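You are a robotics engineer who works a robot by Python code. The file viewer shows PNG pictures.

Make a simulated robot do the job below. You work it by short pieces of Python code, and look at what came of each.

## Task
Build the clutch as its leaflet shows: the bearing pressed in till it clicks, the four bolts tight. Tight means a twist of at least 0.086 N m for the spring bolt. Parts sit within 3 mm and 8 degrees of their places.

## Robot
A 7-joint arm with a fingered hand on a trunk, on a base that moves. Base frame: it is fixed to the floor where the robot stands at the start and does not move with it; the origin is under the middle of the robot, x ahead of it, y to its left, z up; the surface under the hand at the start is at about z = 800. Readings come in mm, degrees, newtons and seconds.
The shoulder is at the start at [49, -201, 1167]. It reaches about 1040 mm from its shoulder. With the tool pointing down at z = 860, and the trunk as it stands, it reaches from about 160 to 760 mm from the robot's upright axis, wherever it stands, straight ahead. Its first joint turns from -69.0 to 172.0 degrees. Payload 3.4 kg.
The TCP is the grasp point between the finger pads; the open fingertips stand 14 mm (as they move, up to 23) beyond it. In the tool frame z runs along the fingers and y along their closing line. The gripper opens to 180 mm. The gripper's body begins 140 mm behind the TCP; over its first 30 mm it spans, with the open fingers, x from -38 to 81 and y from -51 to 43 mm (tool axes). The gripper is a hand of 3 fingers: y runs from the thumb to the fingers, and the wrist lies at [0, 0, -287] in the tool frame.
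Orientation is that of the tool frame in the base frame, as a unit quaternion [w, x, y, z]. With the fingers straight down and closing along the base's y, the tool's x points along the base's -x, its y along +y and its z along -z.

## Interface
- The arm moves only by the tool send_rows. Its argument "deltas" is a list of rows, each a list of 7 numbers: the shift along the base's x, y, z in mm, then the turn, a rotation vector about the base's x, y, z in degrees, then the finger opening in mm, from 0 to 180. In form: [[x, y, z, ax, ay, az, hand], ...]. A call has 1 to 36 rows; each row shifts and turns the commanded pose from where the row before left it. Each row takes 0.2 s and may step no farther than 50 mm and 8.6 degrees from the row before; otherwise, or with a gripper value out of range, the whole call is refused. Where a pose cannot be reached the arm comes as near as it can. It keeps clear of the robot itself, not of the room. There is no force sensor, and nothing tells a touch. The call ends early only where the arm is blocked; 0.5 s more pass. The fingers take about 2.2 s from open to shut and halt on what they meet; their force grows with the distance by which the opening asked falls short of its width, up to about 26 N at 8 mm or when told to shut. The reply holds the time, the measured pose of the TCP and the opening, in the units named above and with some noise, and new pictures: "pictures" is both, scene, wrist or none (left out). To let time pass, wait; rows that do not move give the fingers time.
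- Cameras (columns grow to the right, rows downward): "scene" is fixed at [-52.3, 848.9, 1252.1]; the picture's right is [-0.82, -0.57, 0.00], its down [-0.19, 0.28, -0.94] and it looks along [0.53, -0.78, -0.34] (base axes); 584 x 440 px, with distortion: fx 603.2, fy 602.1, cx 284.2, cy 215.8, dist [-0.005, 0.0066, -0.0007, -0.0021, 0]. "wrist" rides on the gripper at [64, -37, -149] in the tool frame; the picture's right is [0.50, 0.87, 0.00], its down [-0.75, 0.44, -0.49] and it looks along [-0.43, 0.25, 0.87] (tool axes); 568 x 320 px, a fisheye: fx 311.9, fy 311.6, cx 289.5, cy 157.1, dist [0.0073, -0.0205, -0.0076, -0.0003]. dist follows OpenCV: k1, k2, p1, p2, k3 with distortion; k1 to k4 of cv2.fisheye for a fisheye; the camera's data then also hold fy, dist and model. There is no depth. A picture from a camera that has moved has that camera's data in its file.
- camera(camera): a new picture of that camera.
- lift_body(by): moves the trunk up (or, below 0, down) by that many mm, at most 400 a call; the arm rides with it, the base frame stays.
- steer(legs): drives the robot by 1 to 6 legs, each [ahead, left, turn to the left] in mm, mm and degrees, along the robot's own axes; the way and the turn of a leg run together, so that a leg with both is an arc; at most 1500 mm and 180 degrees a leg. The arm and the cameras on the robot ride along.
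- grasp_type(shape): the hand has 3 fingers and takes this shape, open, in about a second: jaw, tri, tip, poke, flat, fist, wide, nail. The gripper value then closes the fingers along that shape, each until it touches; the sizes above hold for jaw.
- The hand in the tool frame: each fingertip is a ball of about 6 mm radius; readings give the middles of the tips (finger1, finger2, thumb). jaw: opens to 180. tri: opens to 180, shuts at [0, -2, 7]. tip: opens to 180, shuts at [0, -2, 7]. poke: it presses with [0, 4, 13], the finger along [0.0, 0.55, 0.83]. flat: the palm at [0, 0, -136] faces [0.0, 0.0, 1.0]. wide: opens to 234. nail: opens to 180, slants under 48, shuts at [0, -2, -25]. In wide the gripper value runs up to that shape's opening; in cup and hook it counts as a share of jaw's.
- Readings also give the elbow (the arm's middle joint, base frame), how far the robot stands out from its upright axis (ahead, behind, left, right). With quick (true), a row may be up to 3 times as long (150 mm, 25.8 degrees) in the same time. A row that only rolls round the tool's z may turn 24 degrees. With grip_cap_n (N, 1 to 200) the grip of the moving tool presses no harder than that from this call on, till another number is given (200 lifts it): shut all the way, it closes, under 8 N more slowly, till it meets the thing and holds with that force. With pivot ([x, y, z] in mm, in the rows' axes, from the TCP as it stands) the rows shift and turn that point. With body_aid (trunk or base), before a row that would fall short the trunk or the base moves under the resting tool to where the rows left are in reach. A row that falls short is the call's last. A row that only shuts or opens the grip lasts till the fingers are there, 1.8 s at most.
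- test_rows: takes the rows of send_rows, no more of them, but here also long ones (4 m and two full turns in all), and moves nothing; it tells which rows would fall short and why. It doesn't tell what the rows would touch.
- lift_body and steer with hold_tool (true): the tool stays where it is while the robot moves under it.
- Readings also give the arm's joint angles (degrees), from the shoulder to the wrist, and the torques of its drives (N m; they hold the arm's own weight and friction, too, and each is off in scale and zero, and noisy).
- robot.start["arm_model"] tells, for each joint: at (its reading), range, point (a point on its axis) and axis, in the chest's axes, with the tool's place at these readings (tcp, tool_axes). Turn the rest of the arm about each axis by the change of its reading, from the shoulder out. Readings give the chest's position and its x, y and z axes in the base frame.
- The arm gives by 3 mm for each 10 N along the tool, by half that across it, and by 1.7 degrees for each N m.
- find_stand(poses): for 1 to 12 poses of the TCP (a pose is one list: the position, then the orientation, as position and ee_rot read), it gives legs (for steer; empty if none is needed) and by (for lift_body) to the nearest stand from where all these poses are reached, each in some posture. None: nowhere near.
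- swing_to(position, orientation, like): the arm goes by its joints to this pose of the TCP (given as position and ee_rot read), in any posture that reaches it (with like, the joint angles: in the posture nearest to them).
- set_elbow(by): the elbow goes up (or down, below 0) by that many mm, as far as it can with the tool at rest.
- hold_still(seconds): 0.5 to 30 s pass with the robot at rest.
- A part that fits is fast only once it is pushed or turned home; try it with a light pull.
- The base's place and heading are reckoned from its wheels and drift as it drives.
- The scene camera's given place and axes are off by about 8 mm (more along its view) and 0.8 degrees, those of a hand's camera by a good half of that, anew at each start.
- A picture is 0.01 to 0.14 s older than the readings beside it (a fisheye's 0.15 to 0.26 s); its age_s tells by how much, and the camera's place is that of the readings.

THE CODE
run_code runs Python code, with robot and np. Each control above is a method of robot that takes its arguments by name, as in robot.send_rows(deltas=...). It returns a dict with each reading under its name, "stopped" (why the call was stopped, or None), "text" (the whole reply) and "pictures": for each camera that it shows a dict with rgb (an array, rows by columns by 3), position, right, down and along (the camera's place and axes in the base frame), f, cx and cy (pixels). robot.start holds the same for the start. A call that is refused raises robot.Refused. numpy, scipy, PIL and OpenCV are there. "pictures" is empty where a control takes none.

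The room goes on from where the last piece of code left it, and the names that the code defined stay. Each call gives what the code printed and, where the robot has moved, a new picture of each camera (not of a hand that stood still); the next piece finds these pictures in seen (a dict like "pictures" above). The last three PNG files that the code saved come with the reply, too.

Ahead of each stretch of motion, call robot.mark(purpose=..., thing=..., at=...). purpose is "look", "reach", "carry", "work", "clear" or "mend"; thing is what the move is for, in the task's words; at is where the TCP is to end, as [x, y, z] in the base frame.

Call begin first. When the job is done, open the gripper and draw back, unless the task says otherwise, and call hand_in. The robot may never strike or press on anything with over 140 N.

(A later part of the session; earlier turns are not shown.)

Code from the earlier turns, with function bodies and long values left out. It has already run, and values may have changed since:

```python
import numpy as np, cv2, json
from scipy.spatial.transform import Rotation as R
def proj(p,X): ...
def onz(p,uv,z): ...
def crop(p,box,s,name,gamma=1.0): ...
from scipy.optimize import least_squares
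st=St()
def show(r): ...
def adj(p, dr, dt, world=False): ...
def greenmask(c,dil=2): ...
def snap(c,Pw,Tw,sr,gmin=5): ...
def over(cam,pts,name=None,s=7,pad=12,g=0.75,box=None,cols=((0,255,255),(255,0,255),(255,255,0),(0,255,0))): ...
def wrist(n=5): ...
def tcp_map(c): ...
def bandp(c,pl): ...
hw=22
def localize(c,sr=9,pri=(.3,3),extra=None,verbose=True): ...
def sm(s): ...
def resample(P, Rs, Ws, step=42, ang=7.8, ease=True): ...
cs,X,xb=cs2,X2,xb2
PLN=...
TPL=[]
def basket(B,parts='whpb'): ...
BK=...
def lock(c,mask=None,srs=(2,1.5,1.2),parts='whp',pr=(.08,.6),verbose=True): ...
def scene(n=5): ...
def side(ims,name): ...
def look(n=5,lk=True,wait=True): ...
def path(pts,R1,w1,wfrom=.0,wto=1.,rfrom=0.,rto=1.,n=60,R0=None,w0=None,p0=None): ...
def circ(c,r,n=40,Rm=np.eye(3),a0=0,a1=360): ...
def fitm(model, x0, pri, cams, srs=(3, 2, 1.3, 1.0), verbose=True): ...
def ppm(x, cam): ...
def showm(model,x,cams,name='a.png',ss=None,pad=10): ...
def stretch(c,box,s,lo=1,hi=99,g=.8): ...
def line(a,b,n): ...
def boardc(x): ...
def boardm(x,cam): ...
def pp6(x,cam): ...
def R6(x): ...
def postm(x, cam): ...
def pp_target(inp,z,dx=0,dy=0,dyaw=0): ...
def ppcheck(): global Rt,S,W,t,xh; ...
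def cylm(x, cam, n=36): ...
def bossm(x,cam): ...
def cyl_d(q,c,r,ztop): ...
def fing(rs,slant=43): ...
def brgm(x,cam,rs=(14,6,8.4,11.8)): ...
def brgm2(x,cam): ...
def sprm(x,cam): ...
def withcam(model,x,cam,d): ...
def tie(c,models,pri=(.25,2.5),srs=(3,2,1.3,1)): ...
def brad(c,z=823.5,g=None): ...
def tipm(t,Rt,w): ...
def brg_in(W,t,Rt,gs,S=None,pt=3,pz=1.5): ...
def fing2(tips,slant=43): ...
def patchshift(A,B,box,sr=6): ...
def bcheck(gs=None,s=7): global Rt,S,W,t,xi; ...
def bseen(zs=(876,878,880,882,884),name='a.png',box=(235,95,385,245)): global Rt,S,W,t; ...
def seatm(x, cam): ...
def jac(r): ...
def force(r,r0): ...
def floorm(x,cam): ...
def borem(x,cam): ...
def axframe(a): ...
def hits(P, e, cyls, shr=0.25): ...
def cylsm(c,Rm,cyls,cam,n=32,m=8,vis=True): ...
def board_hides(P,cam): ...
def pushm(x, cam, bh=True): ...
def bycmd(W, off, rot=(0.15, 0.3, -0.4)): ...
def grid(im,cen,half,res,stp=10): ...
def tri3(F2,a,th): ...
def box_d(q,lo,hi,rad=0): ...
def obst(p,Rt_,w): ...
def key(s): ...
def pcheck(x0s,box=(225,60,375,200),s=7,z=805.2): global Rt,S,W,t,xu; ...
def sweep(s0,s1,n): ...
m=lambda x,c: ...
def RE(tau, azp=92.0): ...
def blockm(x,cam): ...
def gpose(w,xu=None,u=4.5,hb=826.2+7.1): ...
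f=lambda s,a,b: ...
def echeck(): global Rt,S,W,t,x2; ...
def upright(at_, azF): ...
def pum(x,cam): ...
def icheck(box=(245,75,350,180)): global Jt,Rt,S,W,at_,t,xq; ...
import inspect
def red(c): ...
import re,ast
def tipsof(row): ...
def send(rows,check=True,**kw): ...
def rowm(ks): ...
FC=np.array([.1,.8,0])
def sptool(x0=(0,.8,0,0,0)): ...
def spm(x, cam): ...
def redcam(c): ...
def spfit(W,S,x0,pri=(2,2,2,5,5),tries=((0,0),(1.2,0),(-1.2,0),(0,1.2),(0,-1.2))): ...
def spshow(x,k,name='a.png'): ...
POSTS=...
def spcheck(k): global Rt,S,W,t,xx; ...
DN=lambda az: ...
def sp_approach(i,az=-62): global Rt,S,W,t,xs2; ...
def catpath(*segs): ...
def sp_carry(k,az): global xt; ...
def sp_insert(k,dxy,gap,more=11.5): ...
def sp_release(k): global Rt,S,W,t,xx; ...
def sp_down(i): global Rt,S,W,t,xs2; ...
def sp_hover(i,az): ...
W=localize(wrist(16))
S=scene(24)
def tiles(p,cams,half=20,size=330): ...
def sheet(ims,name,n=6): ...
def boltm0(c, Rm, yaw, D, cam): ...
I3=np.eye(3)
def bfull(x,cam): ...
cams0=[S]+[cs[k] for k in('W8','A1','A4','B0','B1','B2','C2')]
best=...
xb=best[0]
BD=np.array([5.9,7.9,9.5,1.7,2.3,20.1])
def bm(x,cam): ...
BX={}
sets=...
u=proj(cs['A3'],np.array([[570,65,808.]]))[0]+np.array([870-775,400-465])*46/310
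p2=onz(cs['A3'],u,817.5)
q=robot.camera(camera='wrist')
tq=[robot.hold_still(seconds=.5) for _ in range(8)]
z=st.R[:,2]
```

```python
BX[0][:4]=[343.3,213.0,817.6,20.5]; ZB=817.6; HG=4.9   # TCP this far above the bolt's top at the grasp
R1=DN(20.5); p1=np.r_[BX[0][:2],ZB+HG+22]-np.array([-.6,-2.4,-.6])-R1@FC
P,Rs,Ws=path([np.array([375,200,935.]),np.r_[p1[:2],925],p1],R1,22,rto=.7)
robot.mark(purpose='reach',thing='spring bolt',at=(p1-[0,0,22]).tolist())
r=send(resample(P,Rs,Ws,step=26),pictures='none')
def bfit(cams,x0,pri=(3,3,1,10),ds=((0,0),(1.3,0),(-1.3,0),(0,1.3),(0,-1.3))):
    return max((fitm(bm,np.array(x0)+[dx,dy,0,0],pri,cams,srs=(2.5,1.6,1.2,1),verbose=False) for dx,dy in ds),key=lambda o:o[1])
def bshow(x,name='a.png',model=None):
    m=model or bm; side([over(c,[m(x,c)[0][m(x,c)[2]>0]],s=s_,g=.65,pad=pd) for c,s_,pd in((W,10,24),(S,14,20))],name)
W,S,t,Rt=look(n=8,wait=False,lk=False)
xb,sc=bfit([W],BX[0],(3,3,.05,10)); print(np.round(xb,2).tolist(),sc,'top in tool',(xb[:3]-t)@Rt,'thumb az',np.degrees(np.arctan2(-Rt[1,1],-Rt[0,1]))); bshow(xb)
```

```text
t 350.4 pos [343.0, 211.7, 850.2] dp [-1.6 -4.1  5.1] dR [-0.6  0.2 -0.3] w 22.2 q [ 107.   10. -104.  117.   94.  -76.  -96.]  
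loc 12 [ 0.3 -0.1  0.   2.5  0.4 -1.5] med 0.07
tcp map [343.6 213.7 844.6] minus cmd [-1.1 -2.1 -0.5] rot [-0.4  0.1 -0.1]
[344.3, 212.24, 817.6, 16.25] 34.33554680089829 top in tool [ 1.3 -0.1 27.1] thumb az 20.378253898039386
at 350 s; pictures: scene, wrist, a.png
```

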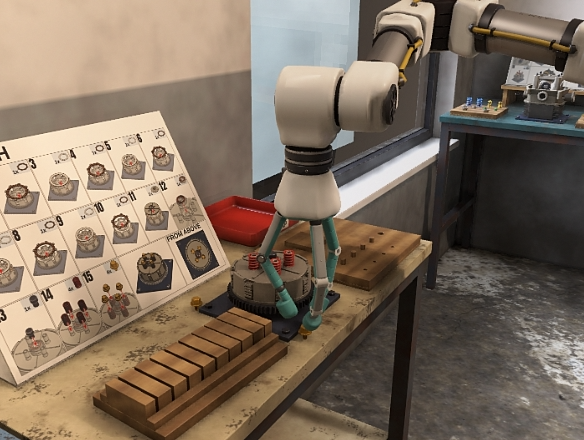

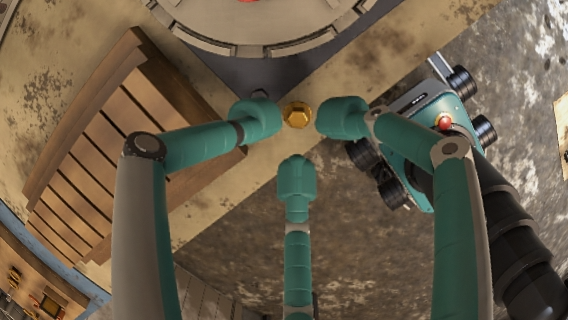

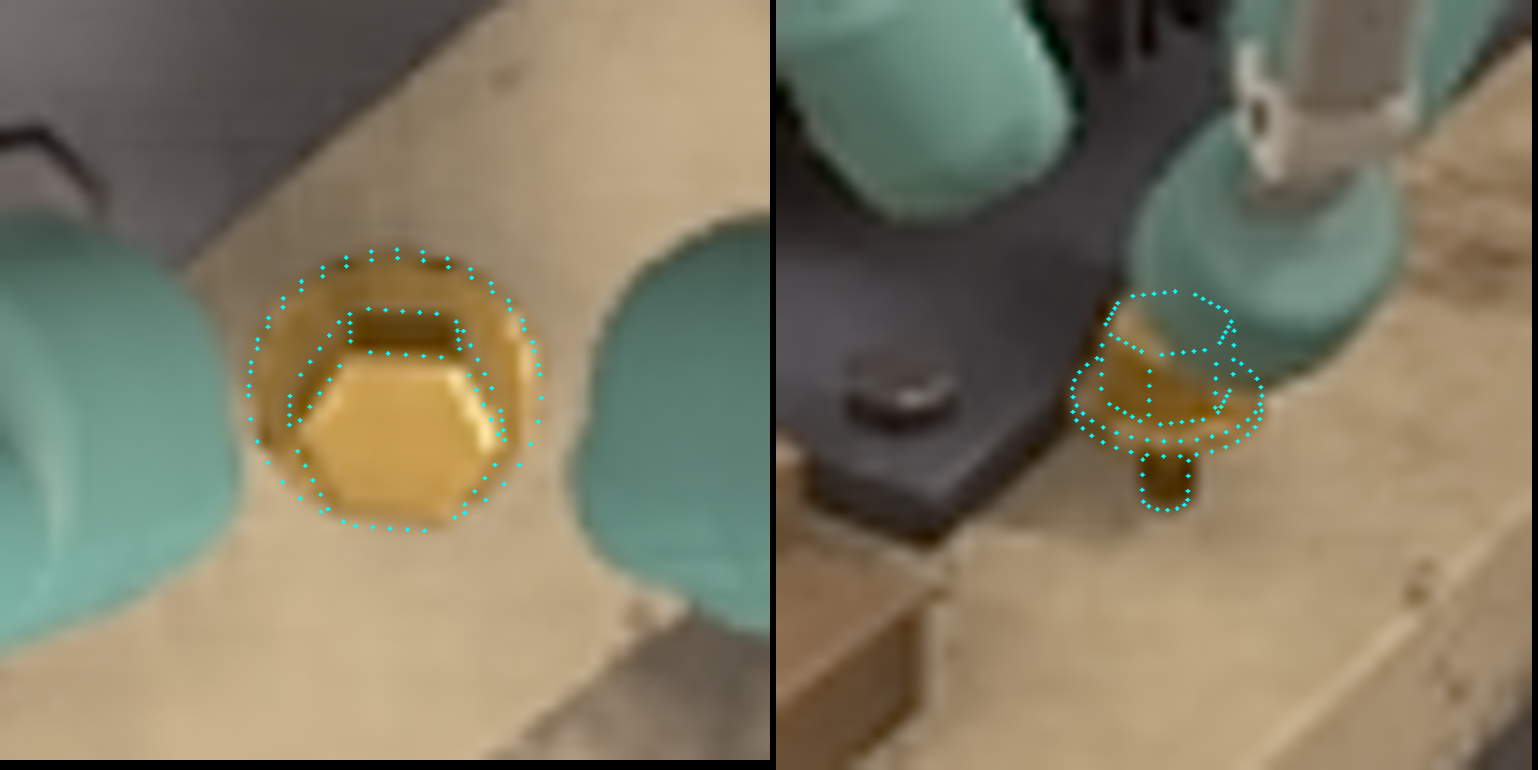

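```python
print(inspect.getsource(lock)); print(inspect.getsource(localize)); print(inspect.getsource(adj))
W=localize(wrist(16)); W2=lock(W)
for c in(W,W2):
    t,Rt=tcp_map(c); xb,sc=bfit([c],BX[0],(3,3,.05,10)); print(t,np.round(xb,2).tolist(),sc,'top in tool',(xb[:3]-t)@Rt)
```

```text
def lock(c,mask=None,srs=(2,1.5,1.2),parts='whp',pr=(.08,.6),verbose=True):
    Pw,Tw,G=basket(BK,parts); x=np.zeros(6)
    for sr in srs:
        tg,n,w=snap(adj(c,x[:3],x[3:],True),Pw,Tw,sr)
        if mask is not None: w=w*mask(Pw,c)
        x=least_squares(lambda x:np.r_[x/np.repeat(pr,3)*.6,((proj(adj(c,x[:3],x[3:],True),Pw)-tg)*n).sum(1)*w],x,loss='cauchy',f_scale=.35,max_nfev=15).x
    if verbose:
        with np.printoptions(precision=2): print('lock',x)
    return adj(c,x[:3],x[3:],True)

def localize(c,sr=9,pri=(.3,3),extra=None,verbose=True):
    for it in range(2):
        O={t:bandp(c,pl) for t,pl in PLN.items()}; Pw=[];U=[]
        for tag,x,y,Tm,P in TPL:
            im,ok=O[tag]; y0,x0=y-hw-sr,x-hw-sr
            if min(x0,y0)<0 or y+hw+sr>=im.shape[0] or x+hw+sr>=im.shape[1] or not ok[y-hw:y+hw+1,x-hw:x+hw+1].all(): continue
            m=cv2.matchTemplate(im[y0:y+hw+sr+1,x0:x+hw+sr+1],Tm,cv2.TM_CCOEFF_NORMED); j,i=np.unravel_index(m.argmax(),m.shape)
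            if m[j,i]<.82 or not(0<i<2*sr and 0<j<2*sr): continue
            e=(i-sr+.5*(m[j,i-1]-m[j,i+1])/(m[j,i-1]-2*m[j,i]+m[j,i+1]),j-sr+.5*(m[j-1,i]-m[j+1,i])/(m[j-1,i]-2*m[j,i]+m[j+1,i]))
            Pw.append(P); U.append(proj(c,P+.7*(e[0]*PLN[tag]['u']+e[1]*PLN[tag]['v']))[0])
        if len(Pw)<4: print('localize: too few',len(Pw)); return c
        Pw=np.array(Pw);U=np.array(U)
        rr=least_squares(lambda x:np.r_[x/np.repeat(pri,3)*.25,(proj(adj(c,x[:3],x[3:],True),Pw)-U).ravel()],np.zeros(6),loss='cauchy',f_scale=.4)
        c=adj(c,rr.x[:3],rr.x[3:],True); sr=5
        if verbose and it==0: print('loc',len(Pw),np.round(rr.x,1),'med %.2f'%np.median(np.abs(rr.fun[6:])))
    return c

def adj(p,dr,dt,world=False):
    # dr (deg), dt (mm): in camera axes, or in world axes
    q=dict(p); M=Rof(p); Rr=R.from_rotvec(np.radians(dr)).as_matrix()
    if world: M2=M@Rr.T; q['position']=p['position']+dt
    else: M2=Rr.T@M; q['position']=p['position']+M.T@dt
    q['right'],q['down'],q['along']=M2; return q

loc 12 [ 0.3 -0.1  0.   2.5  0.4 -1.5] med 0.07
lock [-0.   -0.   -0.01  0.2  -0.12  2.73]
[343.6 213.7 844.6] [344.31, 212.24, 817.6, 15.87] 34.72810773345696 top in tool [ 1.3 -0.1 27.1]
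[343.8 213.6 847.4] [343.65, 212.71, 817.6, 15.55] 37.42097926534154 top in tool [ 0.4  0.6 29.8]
at 350 s; pictures: none, as the robot has not moved
```

```python
def marks(c,sr=5):
    O={t_:bandp(c,pl) for t_,pl in PLN.items()}; Pw=[];U=[]
    for tag,x,y,Tm,P in TPL:
        im,ok=O[tag]; y0,x0=y-hw-sr,x-hw-sr
        if min(x0,y0)<0 or y+hw+sr>=im.shape[0] or x+hw+sr>=im.shape[1] or not ok[y-hw:y+hw+1,x-hw:x+hw+1].all(): continue
        m=cv2.matchTemplate(im[y0:y+hw+sr+1,x0:x+hw+sr+1],Tm,cv2.TM_CCOEFF_NORMED); j,i=np.unravel_index(m.argmax(),m.shape)
        if m[j,i]<.8 or not(0<i<2*sr and 0<j<2*sr): continue
        e=(i-sr+.5*(m[j,i-1]-m[j,i+1])/(m[j,i-1]-2*m[j,i]+m[j,i+1]),j-sr+.5*(m[j-1,i]-m[j+1,i])/(m[j-1,i]-2*m[j,i]+m[j+1,i]))
        Pw.append(P); U.append(proj(c,P+.7*(e[0]*PLN[tag]['u']+e[1]*PLN[tag]['v']))[0])
    return np.array(Pw).reshape(-1,3),np.array(U).reshape(-1,2)
def joint(c,models=(),bw=.4,pri=(.4,3),srs=(2,1.5,1.2),verbose=True):
    Pl,Ul=marks(c); Pb,Tb,G=basket(BK,'whp'); Ps=[Pb];Ts=[Tb];Vs=[np.ones(len(Pb))*bw]
    for m in models: P,T,v=m(c); Ps.append(P);Ts.append(T);Vs.append(v*.7)
    P=np.vstack(Ps);T=np.vstack(Ts);V_=np.concatenate(Vs); x=np.zeros(6); c['sm']=cv2.GaussianBlur(c['rgb'].astype(np.float32),(0,0),.5); c['gm']=greenmask(c)
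    for sr in srs:
        tg,n,w=snap(adj(c,x[:3],x[3:],True),P,T,sr); w=w*V_
        def f(x):
            q=adj(c,x[:3],x[3:],True); return np.r_[x/np.repeat(pri,3)*.25,(proj(q,Pl)-Ul).ravel() if len(Pl) else [],((proj(q,P)-tg)*n).sum(1)*w]
        rr=least_squares(f,x,loss='cauchy',f_scale=.35,max_nfev=20); x=rr.x
    if verbose:
        with np.printoptions(precision=2): print('joint',len(Pl),x,'marks med %.2f'%(np.median(np.abs(rr.fun[6:6+2*len(Pl)])) if len(Pl) else 0),'sd',np.sqrt(np.diag(np.linalg.inv(rr.jac.T@rr.jac)))*.25)
    return adj(c,x[:3],x[3:],True)
Pl,Ul=marks(W); print(np.round(Pl).tolist())
BX[0][3]=16.5
for mods in((),(lambda c:bm(BX[0],c),)):
    c=joint(W2,mods); t,Rt=tcp_map(c); xb,sc=bfit([c],BX[0],(3,3,.05,10)); print(t,np.round(xb,2).tolist(),sc,'top in tool',(xb[:3]-t)@Rt,np.degrees(R.from_matrix(Rt@st.R.T).as_rotvec()))
Pb,Tb,G=basket(BK,'whp'); over(c,[Pb,Pl,bm(BX[0],c)[0]],'a.png',s=4,box=(100,0,500,200))
```

```text
[[329.0, 150.0, 797.0], [348.0, 151.0, 797.0], [505.0, 307.0, 797.0], [524.0, 327.0, 797.0], [544.0, 328.0, 797.0], [505.0, 347.0, 797.0], [524.0, 347.0, 797.0], [544.0, 347.0, 797.0], [505.0, 367.0, 797.0], [524.0, 367.0, 797.0], [505.0, 386.0, 797.0], [524.0, 386.0, 797.0], [504.0, 405.0, 797.0]]
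joint 12 [-0.38  0.3   0.04  0.68  0.94 -0.34] marks med 0.09 sd [0.12 0.18 0.06 0.5  0.32 0.3 ]
[343.6 213.4 847. ] [343.41, 212.29, 817.6, 15.12] 36.52359389620489 top in tool [ 0.5  0.5 29.5] [-0.8  0.4 -0.1]
joint 12 [-0.1   0.62 -0.12  1.44  0.51 -0.88] marks med 0.11 sd [0.1  0.07 0.03 0.28 0.29 0.33]
[343.6 214.  847.1] [343.25, 212.97, 817.6, 15.27] 38.1146152352763 top in tool [ 0.5  0.6 29.5] [-0.5  0.7 -0.3]
at 350 s; pictures: a.png
```

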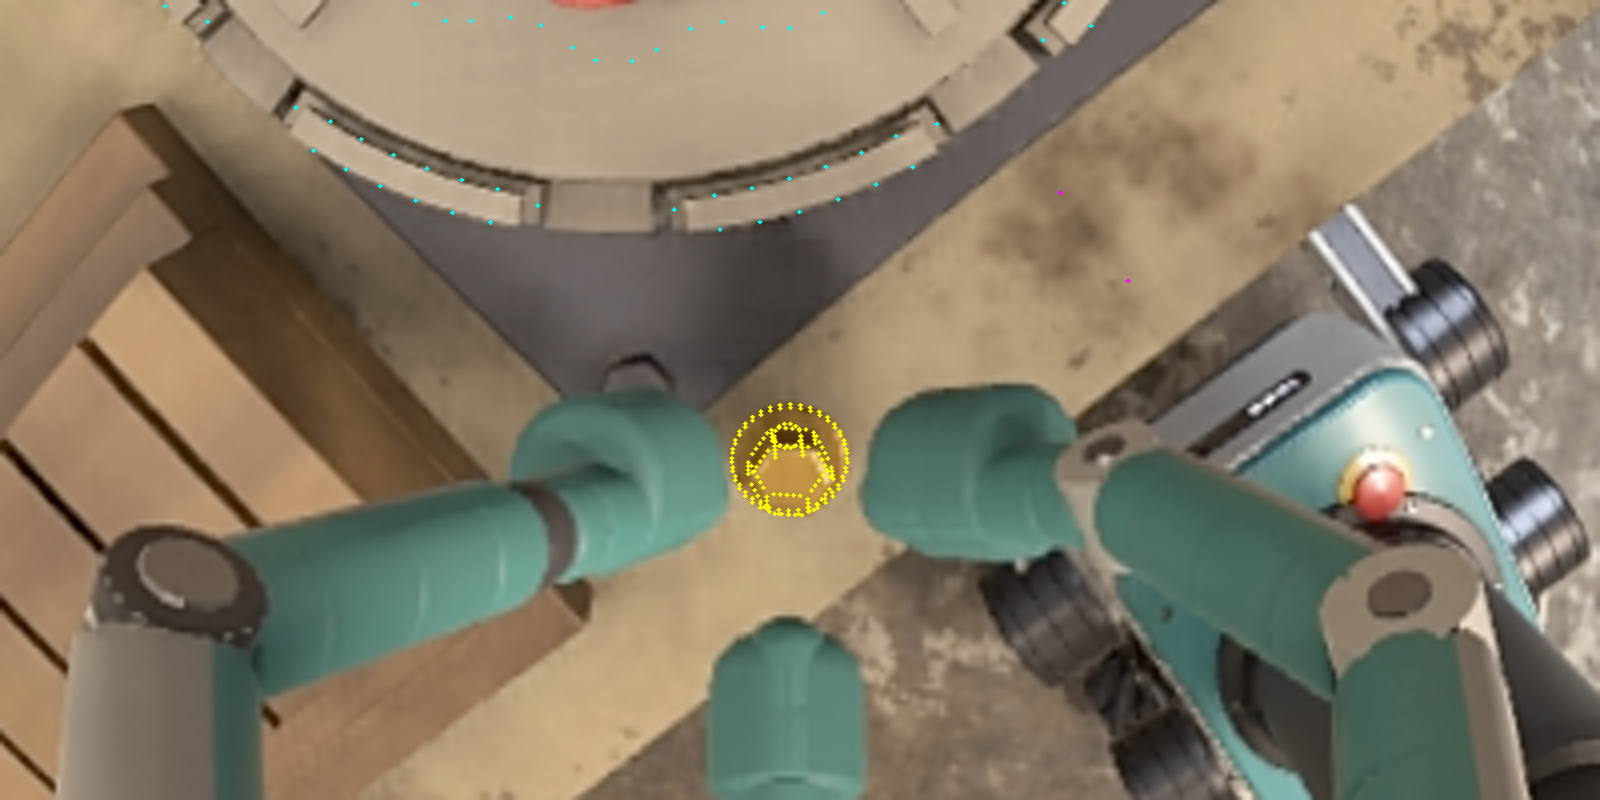

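```python
def tipc(tips):
    tp=np.array(tips)[:,:2]; e=np.array([[.866,.5],[-.866,.5],[0,-1]]); rr=(tp*e).sum(1); return np.r_[(rr[:,None]*e).sum(0)*2/3,0],rr.mean()
print(st.last['fingertips'],tipc(st.last['fingertips']))
FC=np.array([.5,.6,0])
R1=R.from_rotvec(np.radians([.5,0,-4.6])).as_matrix()@st.R; Rt1=R1@st.R.T@Rt
pg=st.p+(xb[:3]-Rt1@(FC+[0,0,HG])-t); print(pg-st.p)
P,Rs,Ws=path([pg+[0,0,14],pg],R1,22,rto=.5); r=send(resample(P,Rs,Ws,step=8),pictures='none'); print(r['fingertips'],tipc(r['fingertips']))
def look2(models=(),n=10):
    global W,S,t,Rt
    W=joint(localize(wrist(n),verbose=False),models,srs=(3,2,1.5,1.2)); S=scene(n); t,Rt=tcp_map(W); print('tcp',np.round(t,2),'minus cmd',np.round(t-st.p,2),'rot',np.round(np.degrees(R.from_matrix(Rt@st.R.T).as_rotvec()),2))
look2((lambda c:bm(BX[0],c),)); xb,sc=bfit([W],BX[0],(3,3,.05,10)); print(np.round(xb,2).tolist(),sc,'top in tool',(xb[:3]-t)@Rt); bshow(xb)
```

```text
[[14.9, 9.3, 7.1], [-15.7, 9.1, 6.6], [0.7, -16.3, 6.8]] (array([-0.3,  1. ,  0. ]), np.float64(17.3332))
[  0.1  -0.3 -24.6]
t 351.9 pos [343.2, 212.5, 824.6] dp [-1.5 -2.9  4.1] dR [-0.2  0.4 -0. ] w 22.2 q [ 105.   10. -106.  117.   91.  -73.  -91.]  
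[[14.9, 9.3, 7.1], [-15.7, 9.1, 6.6], [0.7, -16.3, 6.8]] (array([-0.3,  1. ,  0. ]), np.float64(17.3332))
joint 12 [-0.11  0.39 -0.14  0.57  0.33  1.46] marks med 0.09 sd [0.06 0.07 0.03 0.22 0.16 0.22]
tcp [343.5 214.2 821.3] minus cmd [-1.2 -1.2  0.8] rot [-0.1  0.7 -0.1]
[343.24, 212.9, 817.6, 18.31] 29.169192261206547 top in tool [1.2 0.6 3.7]
at 352 s; pictures: scene, wrist, a.png
```

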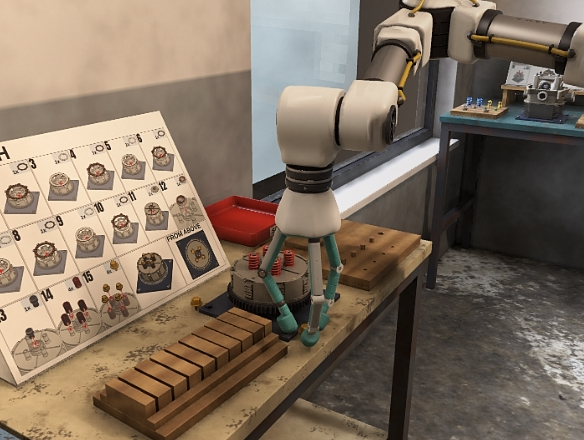

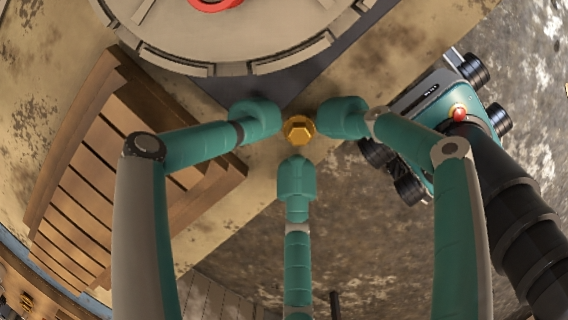

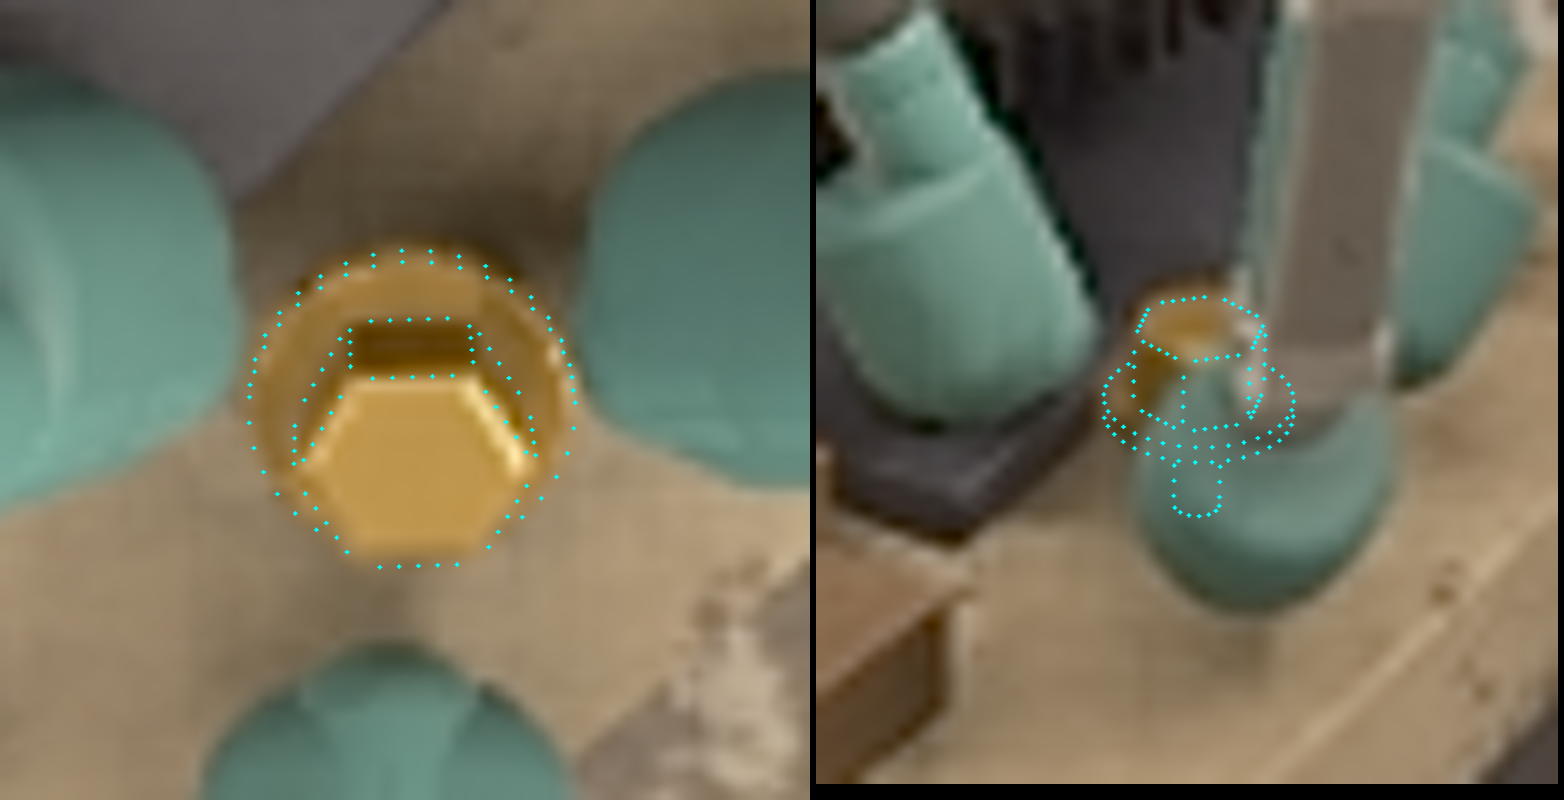

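```python
d=Rt@np.array([.7,-.3,0])+[0,0,.3]
r=send([[*d.tolist(),0,0,0,22],[0,0,0,0,0,0,0],[0,0,0,0,0,0,0]],grip_cap_n=5,pictures='none'); print(r['fingertips'],tipc(r['fingertips']))
def bmt(x,cam): return boltm0(x[:3],R.from_rotvec(np.radians([x[4],x[5],0])).as_matrix(),x[3],BD,cam)
def bhold(x0,cams,pri=(2,2,.4,8,4,4),ds=((0,0),(1,0),(-1,0),(0,1),(0,-1))):
    return max((fitm(bmt,np.array(x0)+[dx,dy,0,0,0,0],pri,cams,srs=(2.2,1.6,1.2,1),verbose=False) for dx,dy in ds),key=lambda o:o[1])
look2(); xh,sc=bhold(np.r_[xb,0,0],[W]); print(np.round(xh,2).tolist(),sc,'top in tool',(xh[:3]-t)@Rt); bshow(xh,model=bmt)
```

```text
t 353.5 pos [344.4, 211.3, 824.8] dp [-0.7 -3.6  4. ] dR [-0.2  0.4 -0. ] w 8.5 q [ 105.   10. -106.  117.   91.  -73.  -91.]  
[[9.4, 6.9, 6.5], [-7.9, 4.6, 6.9], [0.3, -9.9, 7.3]] (array([1.4, 0.3, 0. ]), np.float64(10.2106))
joint 13 [-0.29  0.41 -0.    0.75  0.09  2.48] marks med 0.06 sd [0.09 0.13 0.06 0.3  0.18 0.28]
tcp [344.4 212.8 823. ] minus cmd [-0.8 -2.1  2.2] rot [-0.3  0.7  0.1]
[343.19, 212.94, 817.62, 19.47, -0.55, 3.23] 9.606934308581923 top in tool [-0.5  1.1  5.4]
at 354 s; pictures: scene, wrist, a.png
```

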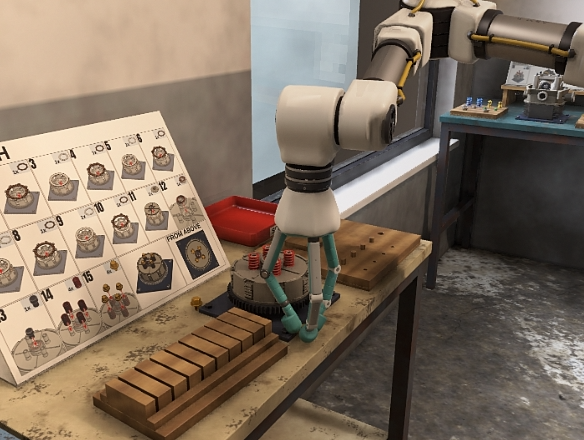

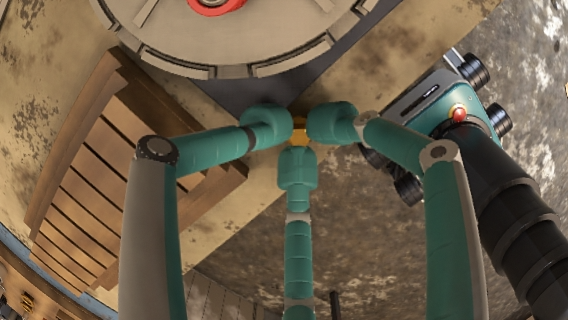

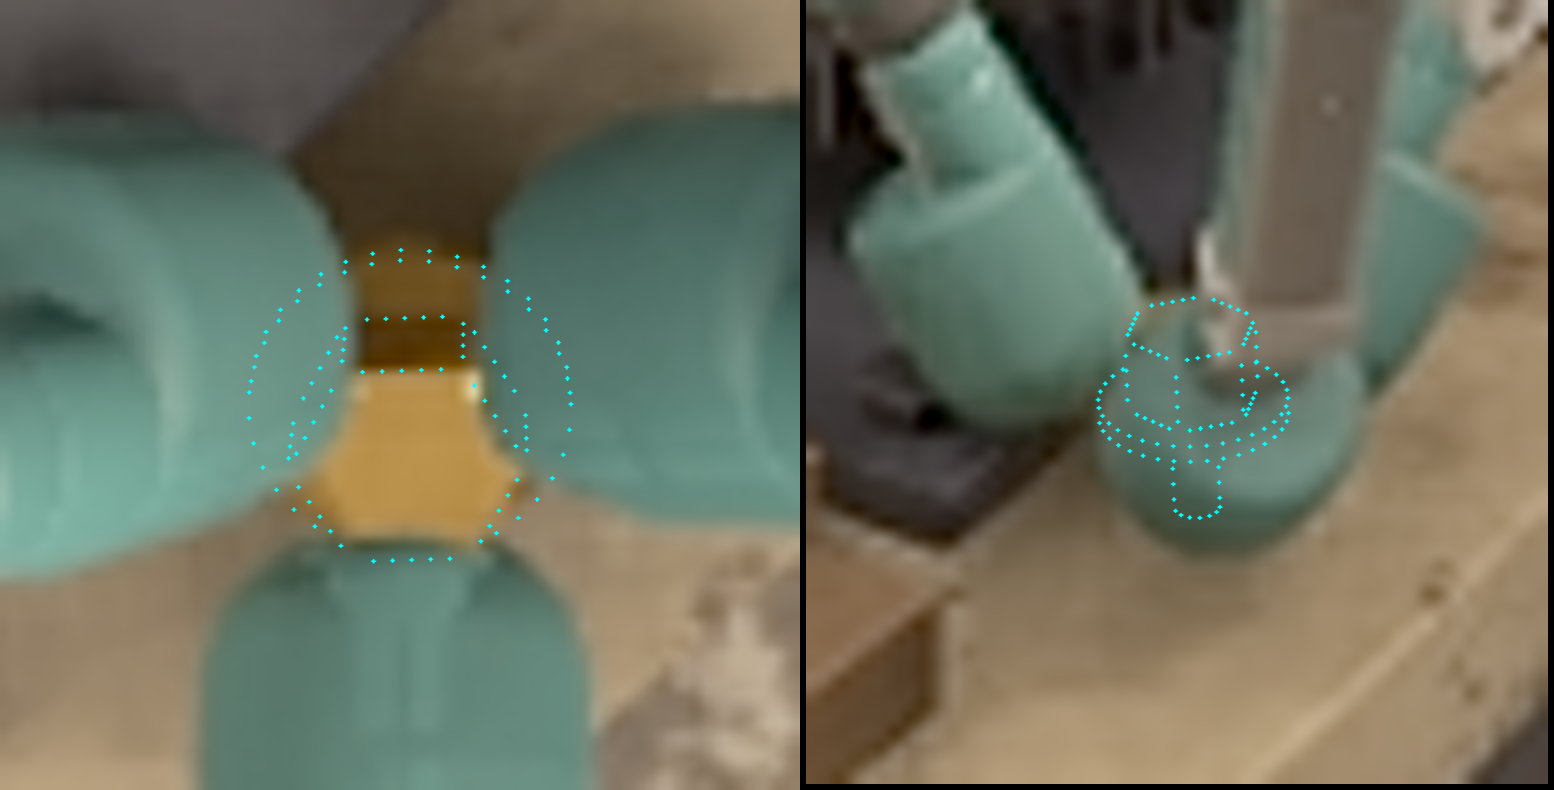

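```python
Wg0=W
robot.mark(purpose='carry',thing='spring bolt',at=[*POSTS[3].tolist(),900])
r=send([[0,0,2.2,0,0,0,0]],pictures='none'); Wg1=wrist(8); r=robot.hold_still(seconds=1.5); show(r); Wg2=wrist(8); print(r['fingertips'],tipc(r['fingertips']))
def prof(c,x0=296,x1=303,y0=108,y1=150):
    a=c['rgb'].astype(float)[y0:y1,x0:x1].mean(1); return a[:,0]
for c in(Wg0,Wg1,Wg2):
    p=prof(c); g_=np.diff(p); j=g_[15:30].argmax()+15; print('top edge row',108+j+.5+.5*(g_[j-1]-g_[j+1])/(g_[j-1]-2*g_[j]+g_[j+1]))
side([crop(c,(275,105,325,160),12,None,.6) for c in(Wg0,Wg1,Wg2)],'a.png')
```

```text
t 354.1 pos [343.6, 211.5, 826.7] dp [-1.5 -3.4  3.7] dR [-0.2  0.4 -0. ] w 9.0 q [ 105.   10. -106.  117.   91.  -73.  -91.]  
t 355.6 pos [343.4, 211.7, 827.1] dp [-1.7 -3.2  4.1] dR [-0.2  0.4 -0. ] w 8.2 q [ 105.   10. -106.  117.   92.  -73.  -91.]  
[[8.9, 5.9, 8.0], [-7.9, 4.6, 6.9], [0.3, -9.9, 7.3]] (array([ 0.9, -0. ,  0. ]), np.float64(9.8996))
top edge row 128.53821655957748
top edge row 128.44127630685676
top edge row 128.57660860291503
at 356 s; pictures: scene, wrist, a.png
```

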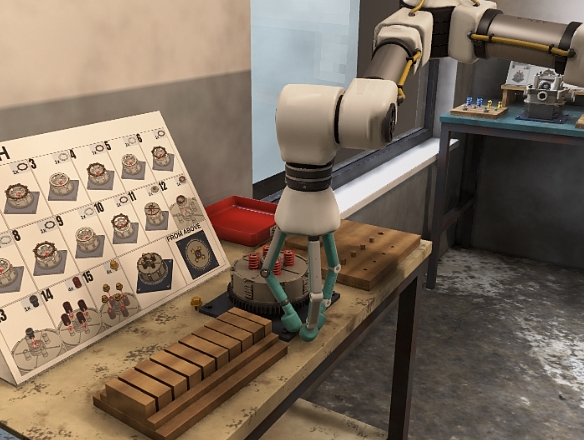

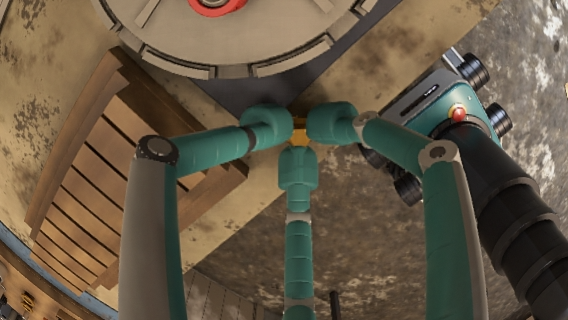

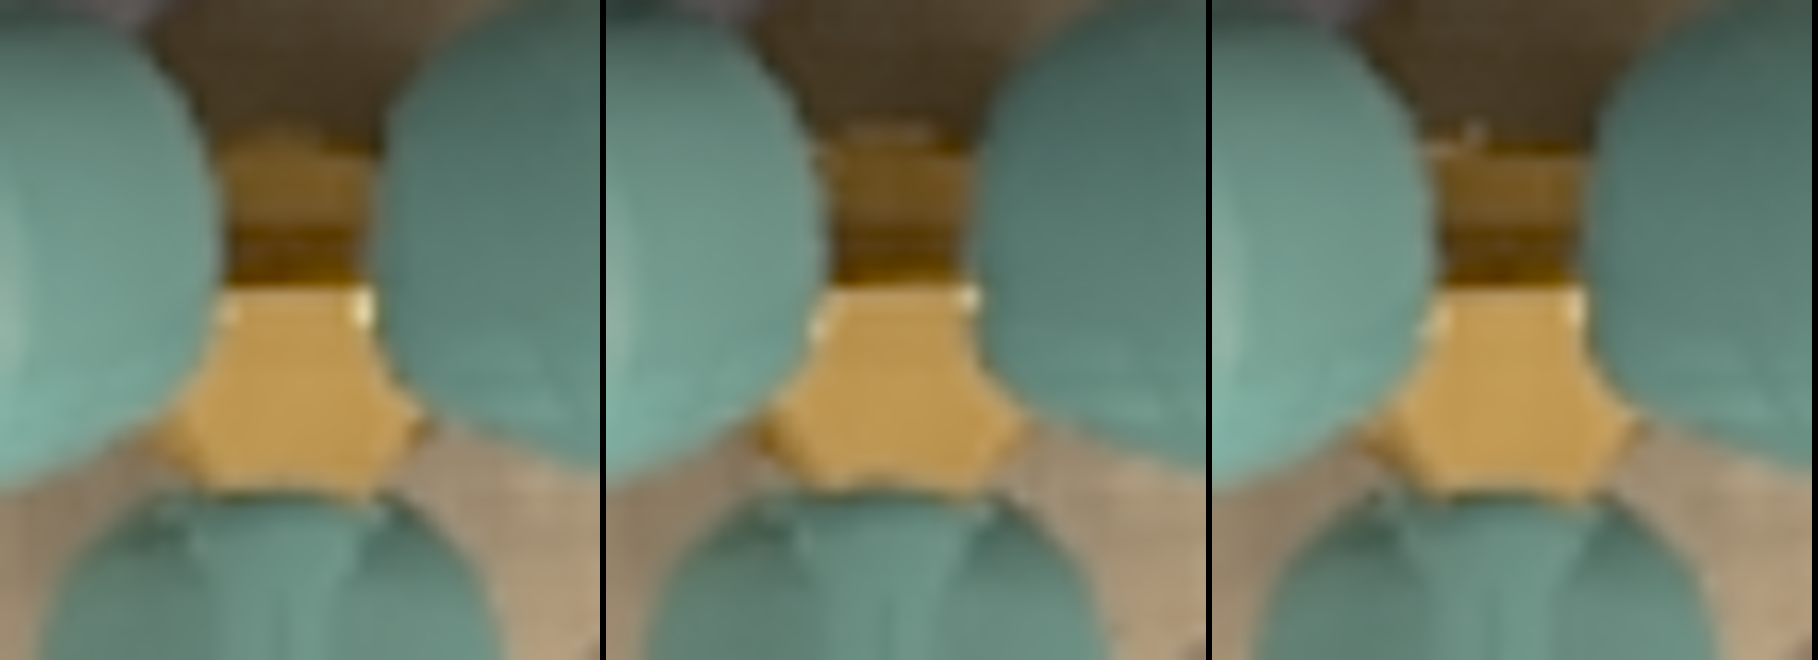

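```python
bt=np.array([.3,.6,5.0]); OB=np.array([-.8,-2.2,.5])
def b_carry(k,az,zup=880):
    R1=DN(az); ph=np.r_[POSTS[k],886.3+BD[5]+4]-OB-R1@bt; p1=np.r_[st.p[:2],zup]
    robot.mark(purpose='carry',thing='spring bolt',at=(ph-[0,0,12]).tolist())
    P,Rs,Ws=catpath(path([p1],st.R,0,n=20),path([np.r_[p1[:2],940],np.r_[ph[:2],955],ph],R1,0,p0=p1,rfrom=.05,rto=.85)); return send(resample(P,Rs,Ws,step=22),pictures='none')
def b_check(k,z0=None):
    global xh,bt
    look2(); az=np.degrees(np.arctan2(-Rt[1,1],-Rt[0,1]))
    xh,sc=bhold(np.r_[t+Rt@bt,az+byaw,0,0],[W,S],pri=(1.5,1.5,1.5,5,3,3)); a=R.from_rotvec(np.radians([xh[4],xh[5],0])).as_matrix()[:,2]
    print('fit',np.round(xh,2).tolist(),round(sc),'top in tool',np.round((xh[:3]-t)@Rt,2).tolist(),'top off',np.round(xh[:2]-POSTS[k],2).tolist(),'tip off',np.round(xh[:3]-a*BD[5]-np.r_[POSTS[k],884.5],2).tolist(),'yaw in tool %.1f'%(xh[3]-az))
    pc=np.r_[POSTS[k],884.5]; side([over(c,[bmt(xh,c)[0][bmt(xh,c)[2]>0],circ(pc,3.05,14)[0],circ(pc+[0,0,1.5],8.16,24)[0]],s=s_,g=.6,pad=pd) for c,s_,pd in((W,14,10),(S,22,8))],'a.png')
byaw=2; r=b_carry(1,66); print(r['fingertips'],tipc(r['fingertips'])); b_check(1)
```

```text
t 358.5 pos [420.2, 174.8, 919.1] dp [-0.4 -3.9  4.2] dR [-0.4  0.  -0.1] w 8.3 q [ 107.   16.  -96.  108.   99.  -85. -155.]  
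[[8.9, 6.1, 6.9], [-8.3, 5.6, 6.6], [0.3, -9.9, 7.3]] (array([0.4, 0.3, 0. ]), np.float64(10.215066666666667))
localize: too few 2
joint 2 [ 1.23  0.22  0.67  2.07 -2.92  4.72] marks med 0.07 sd [0.17 0.2  0.15 0.73 0.71 0.5 ]
tcp [418.9 173.4 921.1] minus cmd [-1.7 -5.3  6.2] rot [0.9 0.1 0.5]
fit [418.15, 173.28, 917.13, 68.29, 0.73, -7.9] 15 top in tool [-0.65, 0.44, 4.0] top off [-1.75, -2.56] tip off [1.02, -2.3, 12.73] yaw in tool 1.8
at 358 s; pictures: scene, wrist, a.png
```

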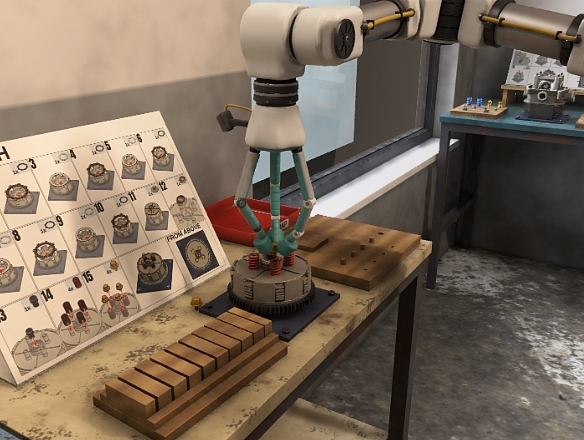

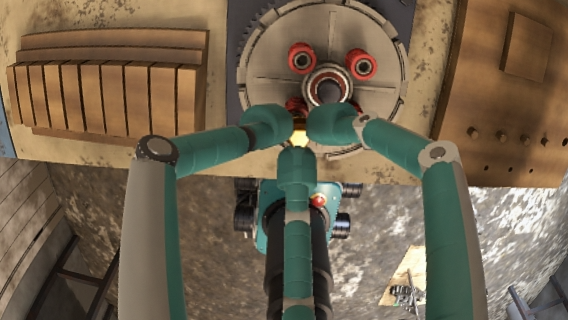

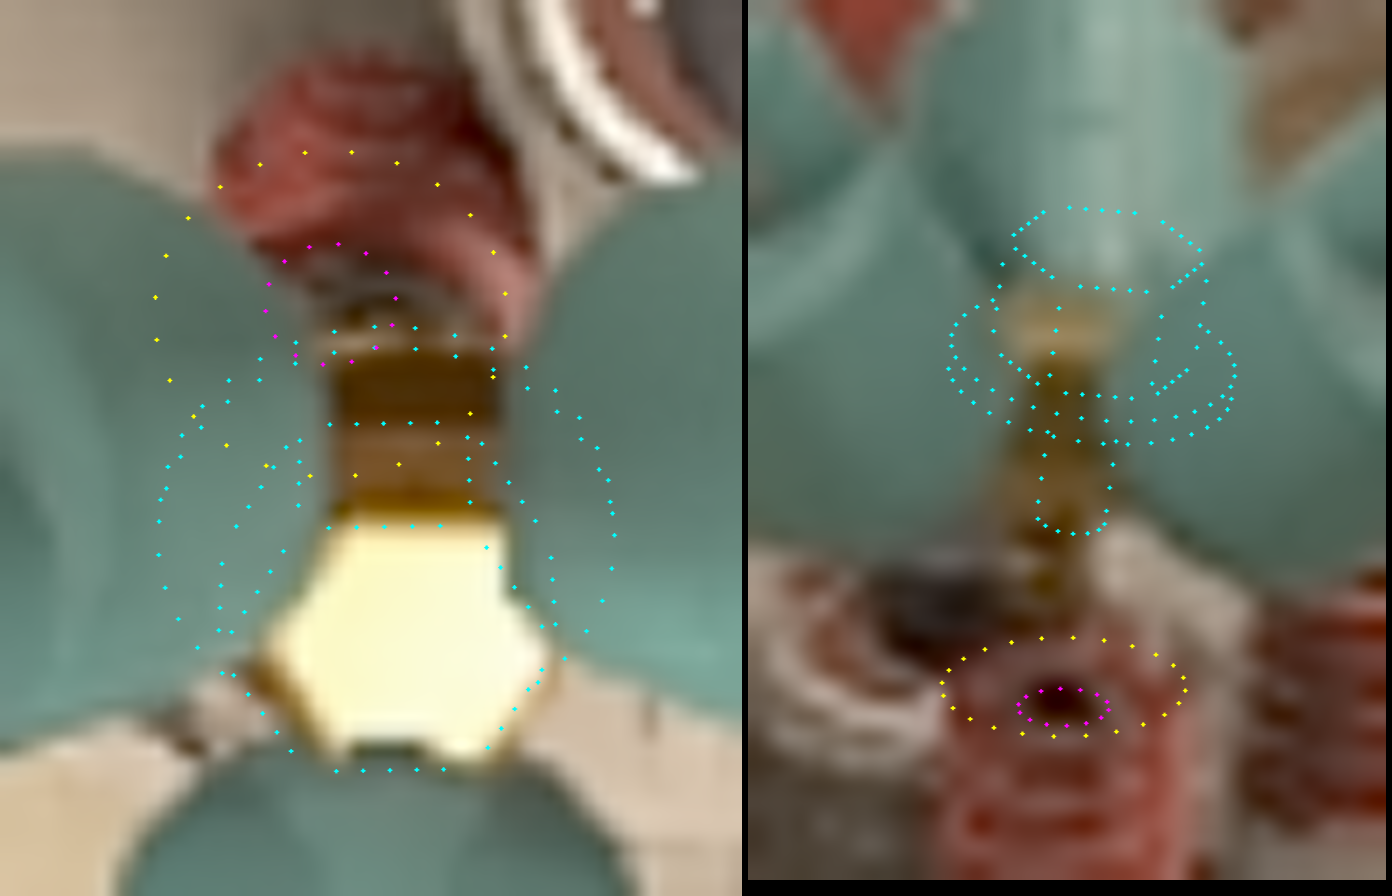

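```python
print(BK)
DONE=[]
def topm(cam,skip=()):
    P=[];T=[];V=[]
    for k in range(4):
        if k in DONE or k in skip: continue
        for z,r_ in((884.5,3.05),(886.,8.16)):
            p,t_=circ([*POSTS[k],z],r_,24); e=cam['position'][:2]-POSTS[k]; P.append(p);T.append(t_);V.append(np.ones(24) if r_<4 else ((p[:,:2]-POSTS[k])@e<0)*.5)
    return np.vstack(P) if P else np.zeros((0,3)),np.vstack(T) if P else np.zeros((0,3)),np.concatenate(V) if P else np.zeros(0)
def joint2(c,models=(),bw=.6,pri=(.3,2),srs=(3,2,1.5,1.2),verbose=True):
    Pl,Ul=marks(c); Pb,Tb,G=basket(BK,'w'); Ps=[Pb];Ts=[Tb];Vs=[np.ones(len(Pb))*bw]
    for m in models: P,T,v=m(c); Ps.append(P);Ts.append(T);Vs.append(v*.8)
    P=np.vstack(Ps);T=np.vstack(Ts);V_=np.concatenate(Vs); x=np.zeros(6); c['sm']=cv2.GaussianBlur(c['rgb'].astype(np.float32),(0,0),.5); c['gm']=greenmask(c)
    for sr in srs:
        tg,n,w=snap(adj(c,x[:3],x[3:],True),P,T,sr); w=w*V_
        def f(x):
            q=adj(c,x[:3],x[3:],True); return np.r_[x/np.repeat(pri,3)*.25,(proj(q,Pl)-Ul).ravel() if len(Pl) else [],((proj(q,P)-tg)*n).sum(1)*w]
        rr=least_squares(f,x,loss='cauchy',f_scale=.35,max_nfev=20); x=rr.x
    e=rr.fun[-len(w):]; sco=(w*np.exp(-.5*(e/np.maximum(w,1e-3)/.3)**2)).sum()
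    if verbose:
        with np.printoptions(precision=2): print('joint',len(Pl),x,'score %.0f of %.0f'%(sco,w.sum()))
    return adj(c,x[:3],x[3:],True)
W=joint2(bycmd(wrist(12),OB,rot=(-.2,.3,-.1)),(lambda c:topm(c,(1,)),)); t,Rt=tcp_map(W); print(t,t-st.p,np.degrees(R.from_matrix(Rt@st.R.T).as_rotvec()))
P,T,v=topm(W); over(W,[basket(BK,'w')[0],P[v>0]],'a.png',s=8,box=(225,0,425,175))
```

```text
{'x': np.float64(439.66365247745415), 'y': np.float64(157.38087552555587), 'yaw': np.float64(1.846158491645936), 'zw': np.float64(864.6449357972326), 'zh': np.float64(859.6142163119453), 'zp': np.float64(884.2048944135914), 'rwi': np.float64(56.768735391524935), 'rwo': np.float64(60.648868521651266), 'sw': np.float64(15.049940565914417), 'rhi': np.float64(33.83714868794648), 'rh': np.float64(38.395707341782156), 'rs': np.float64(41.40887137027004), 'spw': np.float64(9.231598498471012), 'rp': np.float64(5.334647346278858), 'zb': 803.3, 'hb': 81.0}
joint 2 [-0.18 -0.27  0.01 -0.55  0.49  1.92] score 56 of 91
[420.  176.5 917. ] [-0.6 -2.2  2.1] [-0.4  0.  -0.1]
at 358 s; pictures: a.png
```

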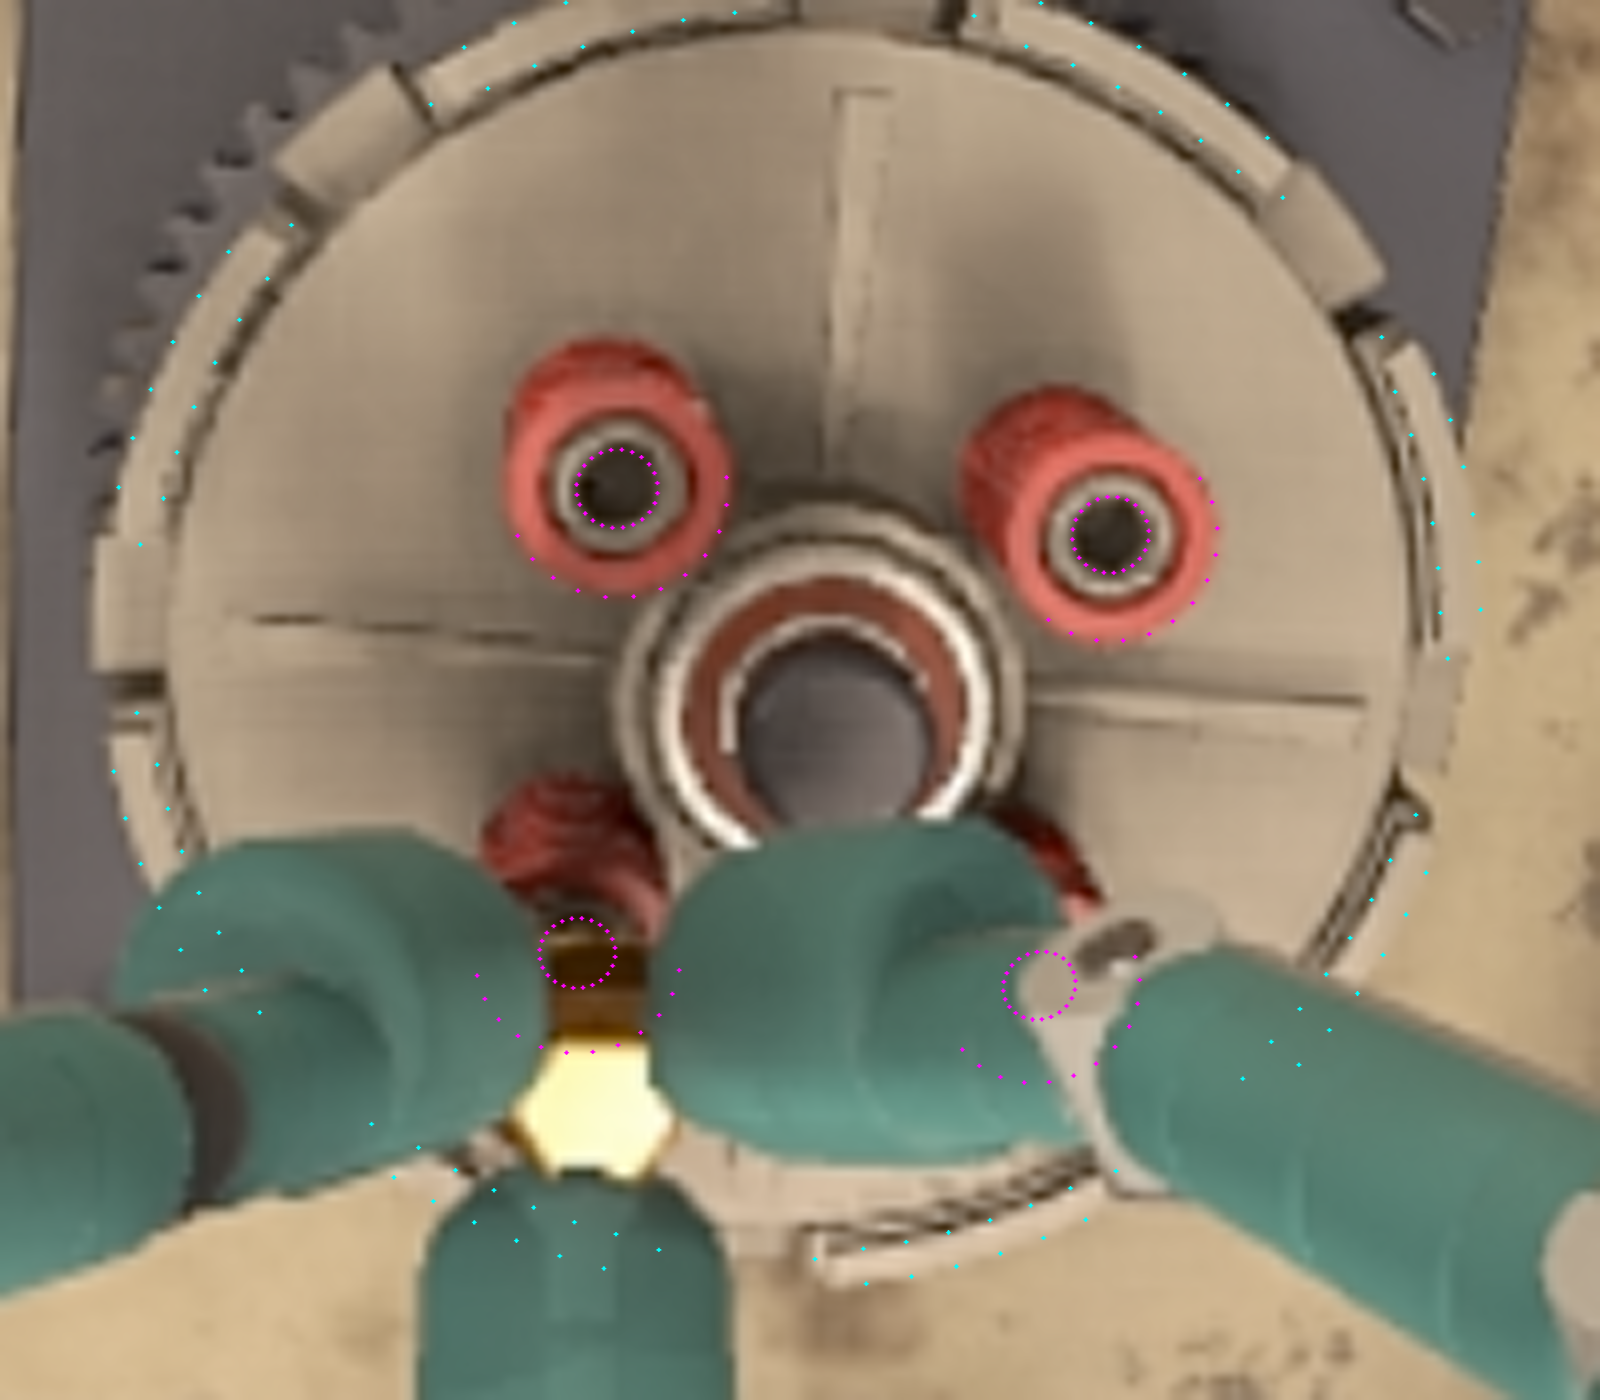

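```python
def look3(k=None,n=10):
    global W,S,t,Rt,OB,RB
    W=joint2(bycmd(wrist(n),OB,rot=RB),(lambda c:topm(c,(k,)),)); S=scene(n+6); t,Rt=tcp_map(W); print('tcp',np.round(t,2),'minus cmd',np.round(t-st.p,2),'rot',np.round(np.degrees(R.from_matrix(Rt@st.R.T).as_rotvec()),2))
def b_check(k,pri=(1.5,1.5,1.5,5,2,2)):
    global xh,bt
    look3(k); az=np.degrees(np.arctan2(-Rt[1,1],-Rt[0,1]))
    xh,sc=bhold(np.r_[t+Rt@bt,az+byaw,0,0],[W,S],pri=pri); a=R.from_rotvec(np.radians([xh[4],xh[5],0])).as_matrix()[:,2]
    print('fit',np.round(xh,2).tolist(),round(sc),'top in tool',np.round((xh[:3]-t)@Rt,2).tolist(),'top off',np.round(xh[:2]-POSTS[k],2).tolist(),'tip off',np.round(xh[:3]-a*BD[5]-np.r_[POSTS[k],884.5],2).tolist(),'yaw in tool %.1f'%(xh[3]-az))
    pc=np.r_[POSTS[k],884.5]; side([over(c,[bmt(xh,c)[0][bmt(xh,c)[2]>0],circ(pc,3.05,14)[0],circ(pc+[0,0,1.5],8.16,24)[0]],s=s_,g=.6,pad=pd) for c,s_,pd in((W,14,10),(S,22,8))],'a.png')
RB=(-.4,0,-.1); OB=np.array([-.6,-2.2,2.]); b_check(1)
us=proj(S,np.r_[POSTS[1],895][None])[0].astype(int); crop(S,(us[0]-16,us[1]-20,us[0]+16,us[1]+18),26,'b.png',.5)
```

```text
joint 2 [-0.04 -0.04  0.   -0.17  0.18  0.1 ] score 55 of 91
tcp [419.9 176.6 917. ] minus cmd [-0.7 -2.1  2.1] rot [-0.4 -0.  -0.1]
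fit [418.18, 176.14, 910.78, 68.11, 0.37, -6.77] 20 top in tool [-1.52, 1.1, 6.16] top off [-1.72, 0.3] tip off [0.65, 0.43, 6.32] yaw in tool 2.2
at 358 s; pictures: a.png, b.png
```

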